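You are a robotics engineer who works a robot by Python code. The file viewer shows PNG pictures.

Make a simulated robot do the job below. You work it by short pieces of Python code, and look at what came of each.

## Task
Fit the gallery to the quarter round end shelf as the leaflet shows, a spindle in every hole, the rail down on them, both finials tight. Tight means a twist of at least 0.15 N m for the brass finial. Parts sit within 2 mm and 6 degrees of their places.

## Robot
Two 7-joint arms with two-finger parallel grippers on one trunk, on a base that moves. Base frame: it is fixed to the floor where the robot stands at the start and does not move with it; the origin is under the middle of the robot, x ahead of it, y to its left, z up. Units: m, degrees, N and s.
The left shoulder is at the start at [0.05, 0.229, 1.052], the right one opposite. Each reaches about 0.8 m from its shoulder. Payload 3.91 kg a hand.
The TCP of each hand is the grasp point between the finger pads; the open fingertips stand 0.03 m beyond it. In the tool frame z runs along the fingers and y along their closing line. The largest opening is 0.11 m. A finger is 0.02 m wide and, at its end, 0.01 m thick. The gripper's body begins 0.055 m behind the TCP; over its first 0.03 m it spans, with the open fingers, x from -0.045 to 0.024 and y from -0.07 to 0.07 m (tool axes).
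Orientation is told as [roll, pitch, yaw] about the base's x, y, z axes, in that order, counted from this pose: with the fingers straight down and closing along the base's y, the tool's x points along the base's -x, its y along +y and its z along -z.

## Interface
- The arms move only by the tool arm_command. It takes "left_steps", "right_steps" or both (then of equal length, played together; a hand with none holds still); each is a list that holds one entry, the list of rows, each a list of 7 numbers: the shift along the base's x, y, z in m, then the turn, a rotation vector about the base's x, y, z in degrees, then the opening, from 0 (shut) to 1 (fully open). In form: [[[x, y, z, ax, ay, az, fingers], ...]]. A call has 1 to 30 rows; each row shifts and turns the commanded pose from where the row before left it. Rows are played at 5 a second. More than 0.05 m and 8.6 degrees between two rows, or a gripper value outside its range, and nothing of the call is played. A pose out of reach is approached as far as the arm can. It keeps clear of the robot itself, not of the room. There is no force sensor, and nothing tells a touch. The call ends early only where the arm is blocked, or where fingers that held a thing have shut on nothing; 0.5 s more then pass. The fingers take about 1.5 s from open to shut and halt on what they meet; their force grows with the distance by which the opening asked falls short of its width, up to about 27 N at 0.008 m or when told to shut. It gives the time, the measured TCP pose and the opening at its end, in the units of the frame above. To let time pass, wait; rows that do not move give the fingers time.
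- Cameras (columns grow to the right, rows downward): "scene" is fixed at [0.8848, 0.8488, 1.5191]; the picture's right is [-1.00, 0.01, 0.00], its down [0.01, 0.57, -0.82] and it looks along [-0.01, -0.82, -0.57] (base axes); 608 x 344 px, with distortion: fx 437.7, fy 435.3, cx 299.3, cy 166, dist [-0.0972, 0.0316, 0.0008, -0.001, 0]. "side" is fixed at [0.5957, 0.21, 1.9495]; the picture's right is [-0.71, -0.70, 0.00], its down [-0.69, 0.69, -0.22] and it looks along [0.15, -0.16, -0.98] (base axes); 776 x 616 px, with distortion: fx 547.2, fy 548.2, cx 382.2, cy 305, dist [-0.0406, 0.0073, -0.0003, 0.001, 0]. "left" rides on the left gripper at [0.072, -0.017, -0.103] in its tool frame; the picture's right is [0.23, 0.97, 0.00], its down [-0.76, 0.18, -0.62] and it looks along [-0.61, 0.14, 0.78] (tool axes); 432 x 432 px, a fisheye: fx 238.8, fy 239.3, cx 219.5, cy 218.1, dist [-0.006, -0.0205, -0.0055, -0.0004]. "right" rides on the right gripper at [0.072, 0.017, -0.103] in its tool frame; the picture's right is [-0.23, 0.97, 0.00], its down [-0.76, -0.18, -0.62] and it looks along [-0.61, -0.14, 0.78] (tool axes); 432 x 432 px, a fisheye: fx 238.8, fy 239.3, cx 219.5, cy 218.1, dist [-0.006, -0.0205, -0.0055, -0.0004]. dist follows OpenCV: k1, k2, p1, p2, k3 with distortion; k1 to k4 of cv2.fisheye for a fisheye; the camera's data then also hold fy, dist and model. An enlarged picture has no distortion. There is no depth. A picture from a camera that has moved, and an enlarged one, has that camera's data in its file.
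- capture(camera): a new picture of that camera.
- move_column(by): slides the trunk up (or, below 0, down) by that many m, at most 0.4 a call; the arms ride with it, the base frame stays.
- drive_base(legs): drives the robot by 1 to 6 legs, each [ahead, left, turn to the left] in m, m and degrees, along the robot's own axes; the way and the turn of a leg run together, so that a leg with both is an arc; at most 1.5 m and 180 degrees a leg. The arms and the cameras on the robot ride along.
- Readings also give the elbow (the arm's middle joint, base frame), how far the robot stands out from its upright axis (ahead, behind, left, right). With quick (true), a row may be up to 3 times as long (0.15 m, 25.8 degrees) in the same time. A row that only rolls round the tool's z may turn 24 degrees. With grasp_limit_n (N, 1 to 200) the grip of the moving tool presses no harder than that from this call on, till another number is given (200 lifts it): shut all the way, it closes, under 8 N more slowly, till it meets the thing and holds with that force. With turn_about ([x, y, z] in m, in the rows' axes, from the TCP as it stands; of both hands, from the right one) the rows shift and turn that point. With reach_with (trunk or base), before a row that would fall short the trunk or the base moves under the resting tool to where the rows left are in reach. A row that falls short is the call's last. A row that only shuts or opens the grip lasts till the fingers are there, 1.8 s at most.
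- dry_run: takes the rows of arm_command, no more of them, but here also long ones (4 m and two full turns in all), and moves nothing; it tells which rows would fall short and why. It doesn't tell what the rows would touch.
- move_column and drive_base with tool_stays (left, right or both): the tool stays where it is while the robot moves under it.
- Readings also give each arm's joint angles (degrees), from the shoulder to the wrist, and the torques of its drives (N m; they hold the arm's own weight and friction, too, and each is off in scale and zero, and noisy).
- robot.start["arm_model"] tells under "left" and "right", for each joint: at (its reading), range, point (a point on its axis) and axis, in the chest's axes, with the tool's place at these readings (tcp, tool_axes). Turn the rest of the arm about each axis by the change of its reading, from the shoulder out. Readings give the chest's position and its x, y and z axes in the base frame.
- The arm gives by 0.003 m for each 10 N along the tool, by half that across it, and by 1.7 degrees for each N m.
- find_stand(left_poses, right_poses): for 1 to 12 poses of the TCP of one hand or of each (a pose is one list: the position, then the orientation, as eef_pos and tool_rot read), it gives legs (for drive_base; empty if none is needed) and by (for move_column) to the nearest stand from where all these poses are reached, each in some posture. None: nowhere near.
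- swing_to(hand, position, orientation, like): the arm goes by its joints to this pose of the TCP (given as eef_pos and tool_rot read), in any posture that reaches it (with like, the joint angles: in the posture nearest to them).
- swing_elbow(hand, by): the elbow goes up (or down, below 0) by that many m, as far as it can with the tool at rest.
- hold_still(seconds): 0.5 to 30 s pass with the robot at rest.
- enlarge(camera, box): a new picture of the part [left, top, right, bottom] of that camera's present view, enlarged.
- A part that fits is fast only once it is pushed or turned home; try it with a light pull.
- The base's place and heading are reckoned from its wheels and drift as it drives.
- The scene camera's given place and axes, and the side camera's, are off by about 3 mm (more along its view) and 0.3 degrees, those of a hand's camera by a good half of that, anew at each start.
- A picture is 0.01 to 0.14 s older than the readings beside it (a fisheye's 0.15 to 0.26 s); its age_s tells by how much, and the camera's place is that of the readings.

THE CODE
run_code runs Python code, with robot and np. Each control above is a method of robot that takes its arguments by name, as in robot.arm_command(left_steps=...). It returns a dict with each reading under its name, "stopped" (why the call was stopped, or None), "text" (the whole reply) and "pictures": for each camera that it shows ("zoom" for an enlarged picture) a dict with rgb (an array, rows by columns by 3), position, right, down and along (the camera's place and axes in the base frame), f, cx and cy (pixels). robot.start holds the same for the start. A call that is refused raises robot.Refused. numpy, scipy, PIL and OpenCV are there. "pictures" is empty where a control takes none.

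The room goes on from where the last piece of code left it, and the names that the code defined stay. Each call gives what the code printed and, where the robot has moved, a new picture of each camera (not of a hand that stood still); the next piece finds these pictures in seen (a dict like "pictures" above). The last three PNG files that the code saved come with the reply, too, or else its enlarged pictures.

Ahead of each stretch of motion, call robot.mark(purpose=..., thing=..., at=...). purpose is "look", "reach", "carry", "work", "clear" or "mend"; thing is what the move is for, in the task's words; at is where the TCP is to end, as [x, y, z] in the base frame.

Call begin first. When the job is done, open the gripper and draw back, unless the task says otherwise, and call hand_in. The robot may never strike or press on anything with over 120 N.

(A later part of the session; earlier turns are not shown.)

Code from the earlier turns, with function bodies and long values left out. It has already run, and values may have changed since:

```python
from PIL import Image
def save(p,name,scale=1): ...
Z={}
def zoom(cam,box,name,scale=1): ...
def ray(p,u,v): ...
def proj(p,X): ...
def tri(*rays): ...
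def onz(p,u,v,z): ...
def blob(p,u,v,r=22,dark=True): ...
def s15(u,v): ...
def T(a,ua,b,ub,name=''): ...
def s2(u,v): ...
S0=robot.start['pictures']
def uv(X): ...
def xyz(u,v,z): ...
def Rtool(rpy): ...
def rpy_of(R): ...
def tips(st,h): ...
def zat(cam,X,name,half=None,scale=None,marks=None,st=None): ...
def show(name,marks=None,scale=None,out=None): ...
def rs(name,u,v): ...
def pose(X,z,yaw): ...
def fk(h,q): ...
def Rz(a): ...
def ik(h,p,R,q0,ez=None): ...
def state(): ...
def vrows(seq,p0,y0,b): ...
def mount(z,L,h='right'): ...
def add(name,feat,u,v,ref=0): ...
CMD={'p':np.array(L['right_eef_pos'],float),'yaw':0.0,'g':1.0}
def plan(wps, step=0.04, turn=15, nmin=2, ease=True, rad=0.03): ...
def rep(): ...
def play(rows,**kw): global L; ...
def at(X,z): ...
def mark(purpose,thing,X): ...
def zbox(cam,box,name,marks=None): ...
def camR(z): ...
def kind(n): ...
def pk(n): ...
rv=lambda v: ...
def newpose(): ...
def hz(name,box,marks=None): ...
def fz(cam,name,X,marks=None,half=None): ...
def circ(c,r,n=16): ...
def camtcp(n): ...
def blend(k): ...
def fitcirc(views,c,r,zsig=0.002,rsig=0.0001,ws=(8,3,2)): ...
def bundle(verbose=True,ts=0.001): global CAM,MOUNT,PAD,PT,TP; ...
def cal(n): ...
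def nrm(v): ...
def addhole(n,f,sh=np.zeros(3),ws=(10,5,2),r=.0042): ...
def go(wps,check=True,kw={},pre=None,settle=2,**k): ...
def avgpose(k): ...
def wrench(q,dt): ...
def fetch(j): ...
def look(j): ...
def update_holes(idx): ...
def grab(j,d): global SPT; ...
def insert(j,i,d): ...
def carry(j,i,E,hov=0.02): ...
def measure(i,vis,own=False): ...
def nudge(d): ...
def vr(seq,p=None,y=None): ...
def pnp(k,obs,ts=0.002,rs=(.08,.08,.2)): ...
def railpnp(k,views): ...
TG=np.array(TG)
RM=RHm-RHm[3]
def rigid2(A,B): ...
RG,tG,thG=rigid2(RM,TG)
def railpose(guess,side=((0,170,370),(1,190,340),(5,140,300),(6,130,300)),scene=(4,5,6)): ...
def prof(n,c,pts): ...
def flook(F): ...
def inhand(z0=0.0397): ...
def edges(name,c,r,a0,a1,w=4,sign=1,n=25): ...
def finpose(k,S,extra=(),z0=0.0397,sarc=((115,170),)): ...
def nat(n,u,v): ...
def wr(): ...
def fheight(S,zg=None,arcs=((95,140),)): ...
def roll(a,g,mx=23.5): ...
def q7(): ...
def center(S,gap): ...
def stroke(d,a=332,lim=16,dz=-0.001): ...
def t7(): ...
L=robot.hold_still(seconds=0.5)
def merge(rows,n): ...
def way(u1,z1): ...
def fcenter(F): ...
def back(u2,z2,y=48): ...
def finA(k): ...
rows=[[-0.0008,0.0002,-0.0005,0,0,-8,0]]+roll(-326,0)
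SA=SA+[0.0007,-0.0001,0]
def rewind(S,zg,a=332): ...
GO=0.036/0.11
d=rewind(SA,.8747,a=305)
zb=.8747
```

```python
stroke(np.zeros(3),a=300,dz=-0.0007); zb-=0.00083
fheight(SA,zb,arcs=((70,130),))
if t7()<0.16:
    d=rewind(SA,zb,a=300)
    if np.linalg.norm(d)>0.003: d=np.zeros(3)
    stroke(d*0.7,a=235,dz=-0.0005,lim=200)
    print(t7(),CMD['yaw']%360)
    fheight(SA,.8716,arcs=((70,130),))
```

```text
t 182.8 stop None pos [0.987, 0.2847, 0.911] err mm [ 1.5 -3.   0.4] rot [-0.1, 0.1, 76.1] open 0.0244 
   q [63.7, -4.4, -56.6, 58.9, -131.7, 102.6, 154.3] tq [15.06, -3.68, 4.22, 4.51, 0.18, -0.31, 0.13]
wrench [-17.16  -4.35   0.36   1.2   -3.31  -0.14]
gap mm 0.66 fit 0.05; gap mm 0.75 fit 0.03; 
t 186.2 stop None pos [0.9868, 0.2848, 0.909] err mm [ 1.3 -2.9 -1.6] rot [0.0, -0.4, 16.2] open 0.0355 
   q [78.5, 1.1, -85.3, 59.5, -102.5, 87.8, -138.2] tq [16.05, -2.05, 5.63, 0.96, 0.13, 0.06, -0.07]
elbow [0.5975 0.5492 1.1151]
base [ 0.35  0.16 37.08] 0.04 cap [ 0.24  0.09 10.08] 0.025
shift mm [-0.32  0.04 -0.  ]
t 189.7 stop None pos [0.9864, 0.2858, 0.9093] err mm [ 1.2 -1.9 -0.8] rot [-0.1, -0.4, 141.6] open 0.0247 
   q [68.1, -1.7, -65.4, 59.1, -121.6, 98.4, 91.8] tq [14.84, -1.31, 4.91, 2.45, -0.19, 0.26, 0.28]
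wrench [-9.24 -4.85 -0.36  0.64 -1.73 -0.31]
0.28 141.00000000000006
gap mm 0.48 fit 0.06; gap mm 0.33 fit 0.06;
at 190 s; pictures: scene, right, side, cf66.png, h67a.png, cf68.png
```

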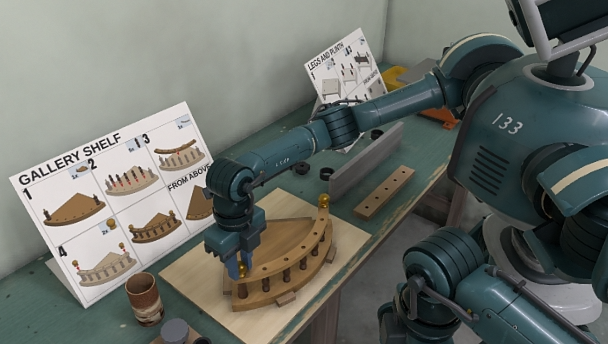

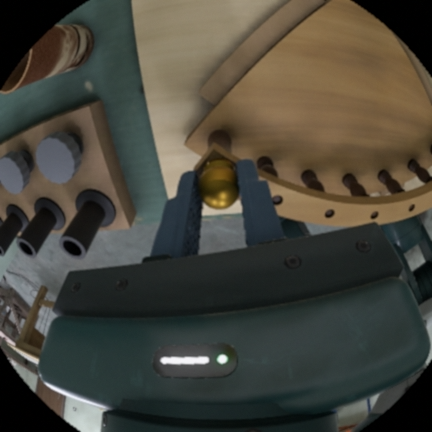

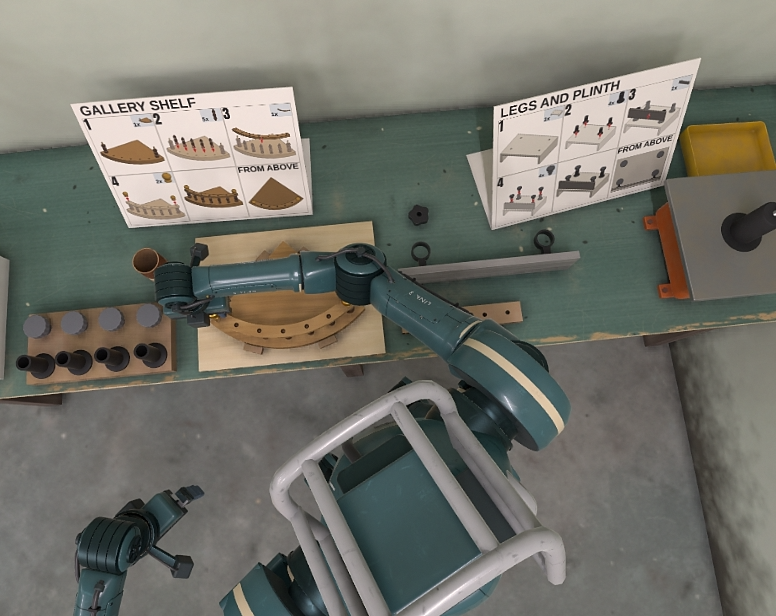

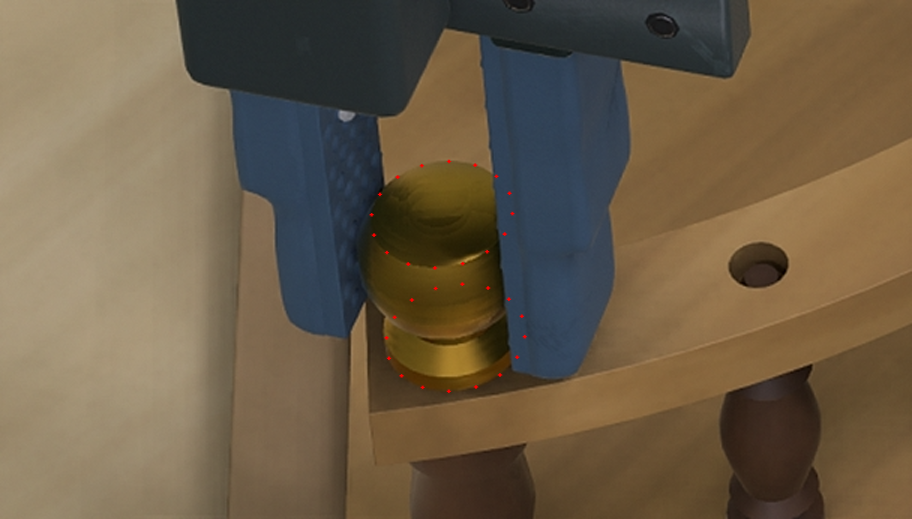

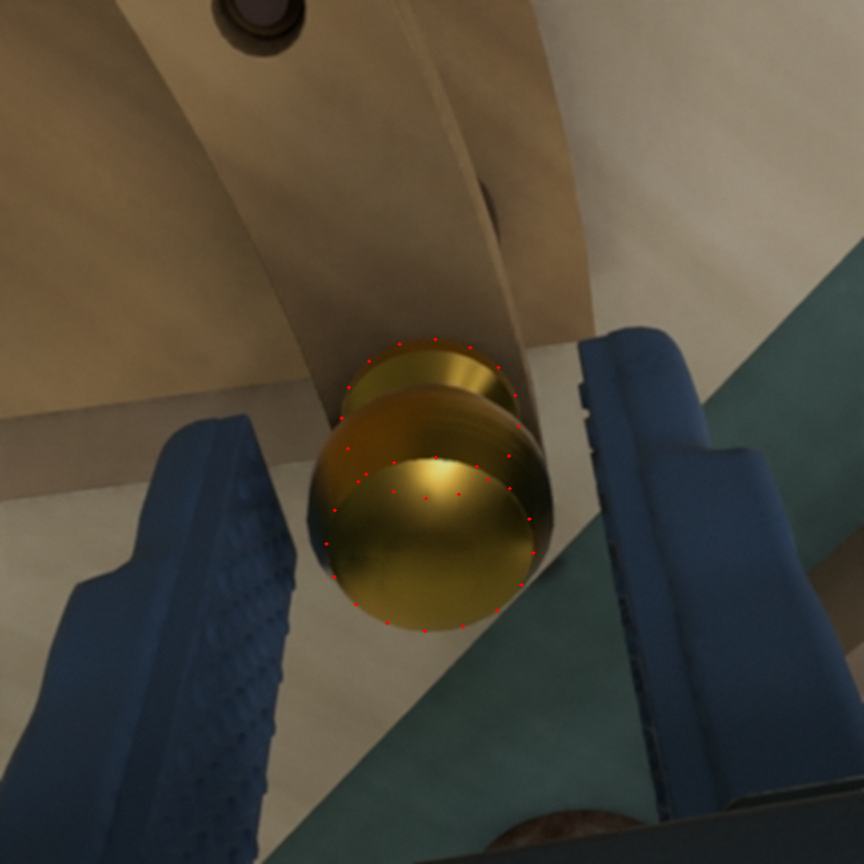

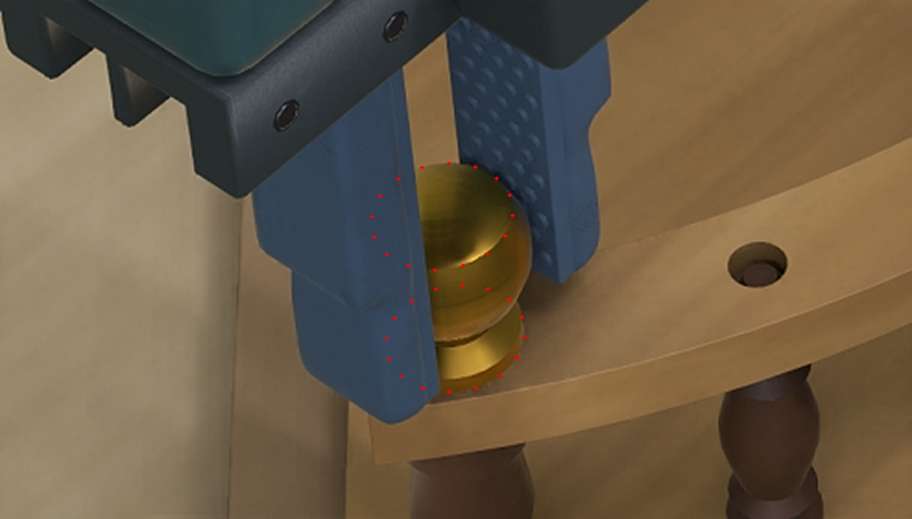

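```python
play(roll(-42,0)); print(t7(),CMD['yaw']%360)
fheight(SA,.8716,arcs=((70,130),))
```

```text
t 190.4 stop None pos [0.9867, 0.2859, 0.9094] err mm [ 1.5 -1.8 -0.7] rot [-0.2, -0.2, 99.9] open 0.0248 
   q [65.9, -2.7, -61.3, 59.4, -126.3, 100.3, 132.4] tq [14.98, -1.39, 4.07, 2.66, -0.17, 0.23, 0.32]
0.32 99.00000000000006
gap mm 0.46 fit 0.09; gap mm 0.32 fit 0.03;
at 190 s; pictures: scene, right, side, cf69.png
```

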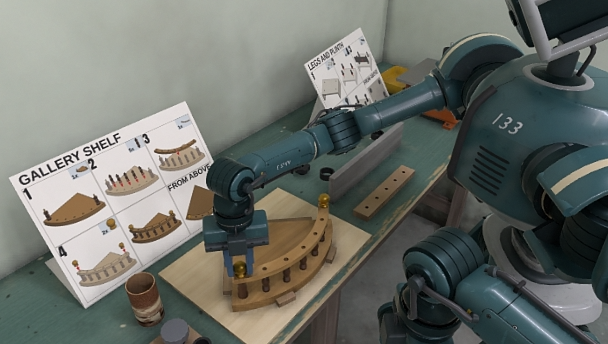

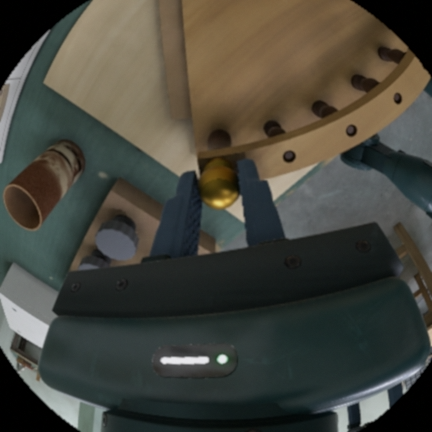

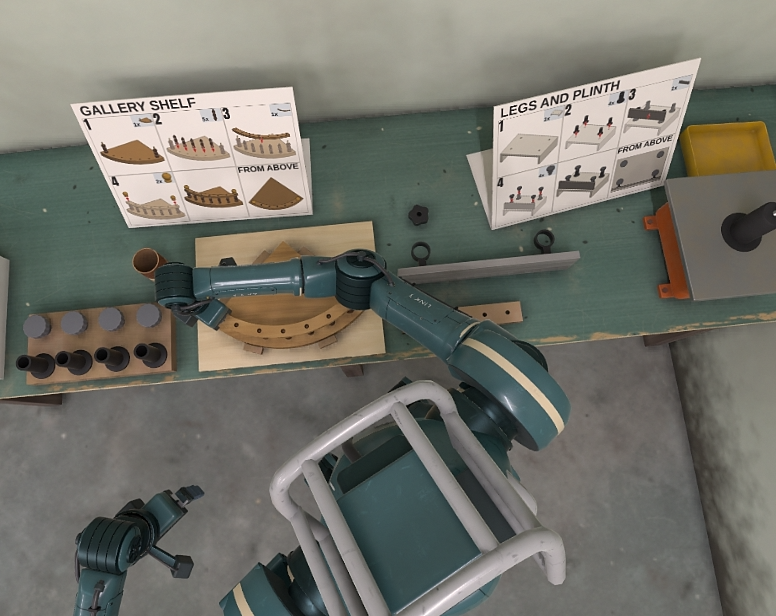

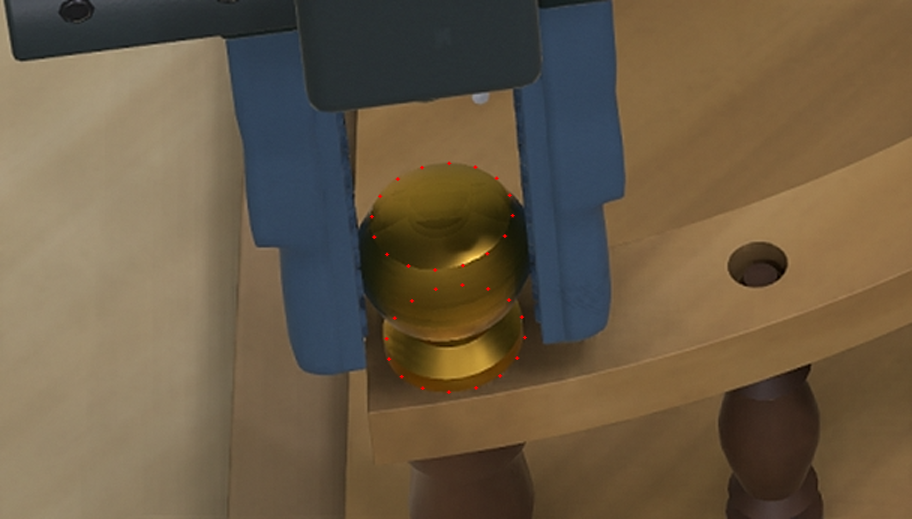

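```python
p0=CMD['p'].copy(); y0=CMD['yaw']; end=xyz(.64,.50,1.03)
mark('clear','second finial',end)
play([[0,0,0,0,0,0,0.045/0.11]])
go([(at(p0,1.0),y0,0.6),(end,y0,1.0)],rad=0.045,step=0.04,settle=0)
fz('scene','e1',at(PT['h2'],.86)+[0.03,0,0],half=110)
fz('side','e2',at(PT['h2'],.86),half=85)
for i in range(1,6):
    c1,r,e=fitcirc([('e2',0,345)],at(TG[i],.8716),.0045,zsig=1e-6,rsig=1e-4,ws=(3,2)); c2,r,e=fitcirc([('e1',0,345)],c1,.0045,zsig=1e-6,rsig=1e-4,ws=(2,2))
    X,e=tri((Z['e2']['position'],nrm(c1-Z['e2']['position'])),(Z['e1']['position'],nrm(c2-Z['e1']['position']))); print(i,((X-at(RM[i]@RG.T+tG,.8716))*1000).round(1))
a=robot.capture(camera='side')['pictures']['side']['rgb']; Image.fromarray(np.vstack([S0['side']['rgb'][50:400],a[50:400]])).save('cmp.png')
```

```text
t 191.2 stop None pos [0.9876, 0.2846, 0.9097] err mm [ 2.4 -3.1 -0.4] rot [-0.2, -0.4, 99.4] open 0.0445 
   q [65.8, -2.5, -61.2, 59.6, -126.3, 100.3, 132.9] tq [15.07, -1.99, 4.52, 3.36, 0.01, 0.05, 0.09]
t 194.2 stop None pos [0.8137, -0.0249, 1.029] err mm [ 1.9 -1.4 -1. ] rot [0.1, -0.6, 99.4] open 0.1082 
   q [81.5, 69.9, -71.0, 125.2, -85.7, 100.4, 135.8] tq [8.08, 0.33, 5.98, -0.79, 0.0, 0.11, 0.02]
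1 [0.6 0.8 0.5]
2 [0.9 0.8 0.4]
3 [1.  0.6 0.3]
4 [1.2 0.5 0.3]
5 [1.4 0.3 0.3]
at 194 s; pictures: scene, right, side, e1.png, e2.png, cmp.png
```

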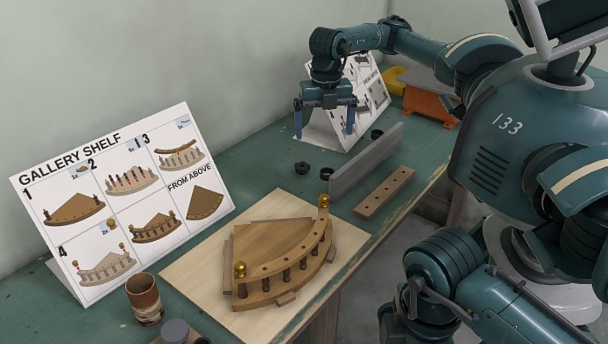

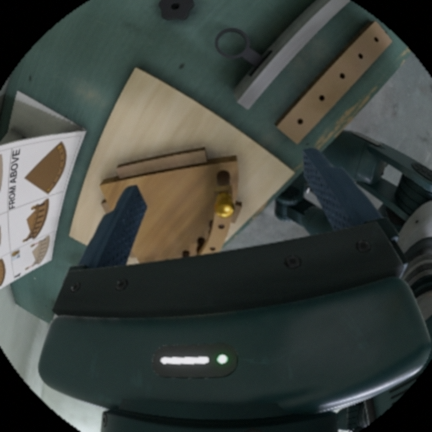

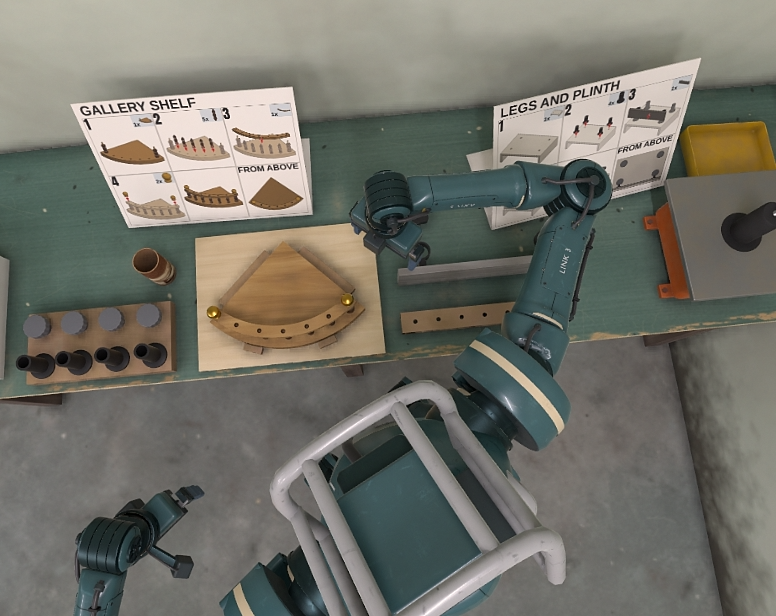

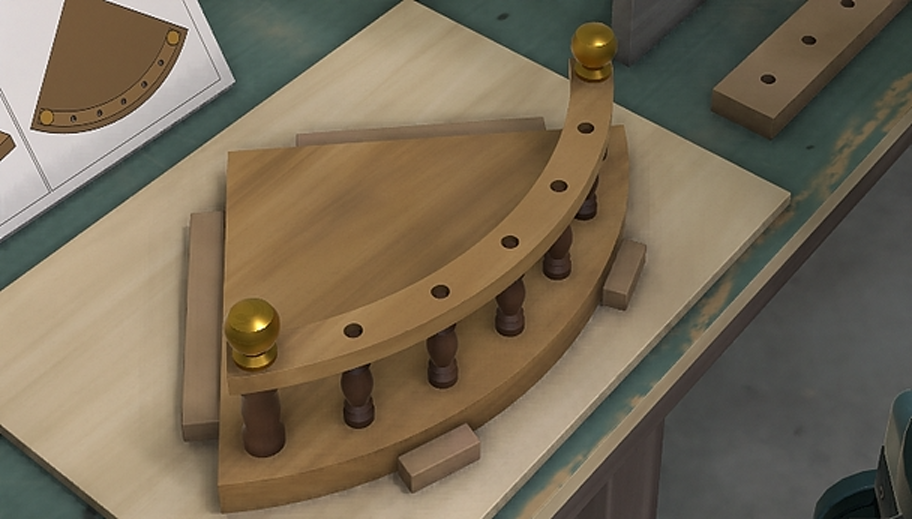

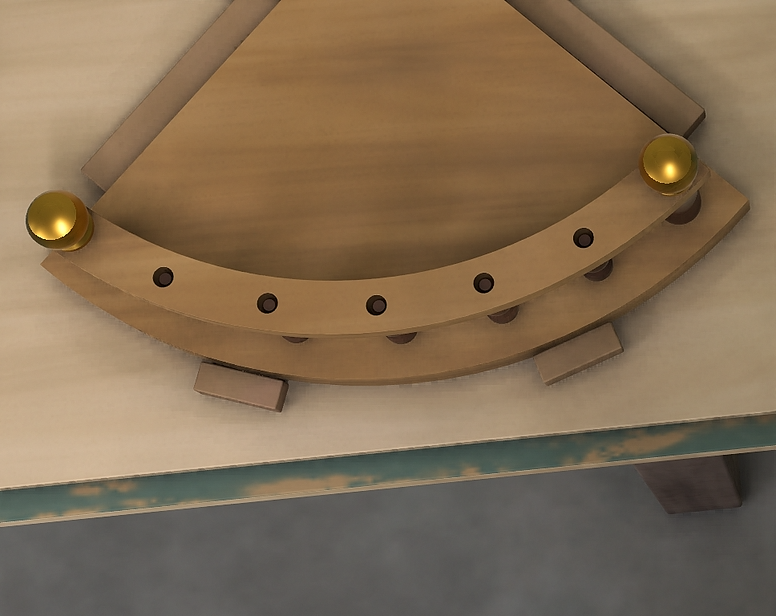

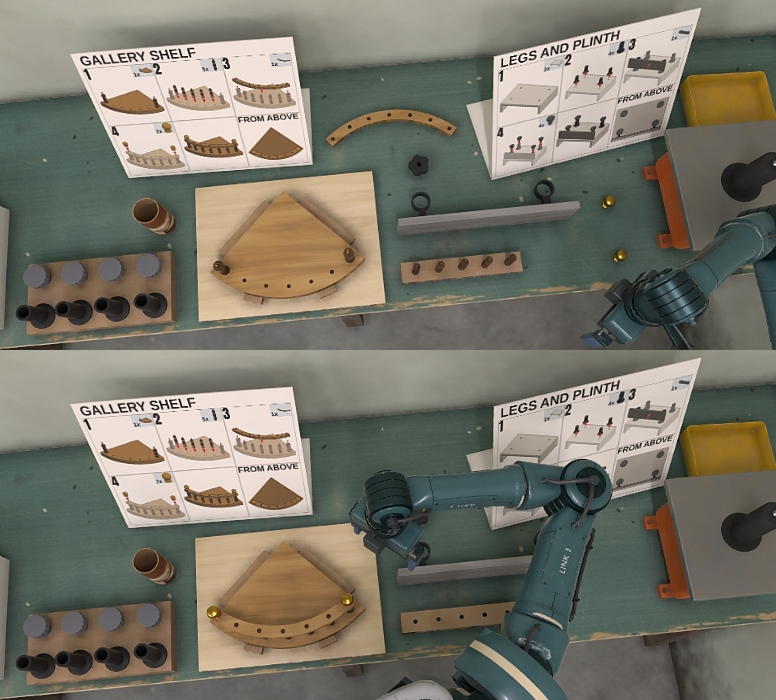

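Request:
hand_in()

```text
Handed in.
```

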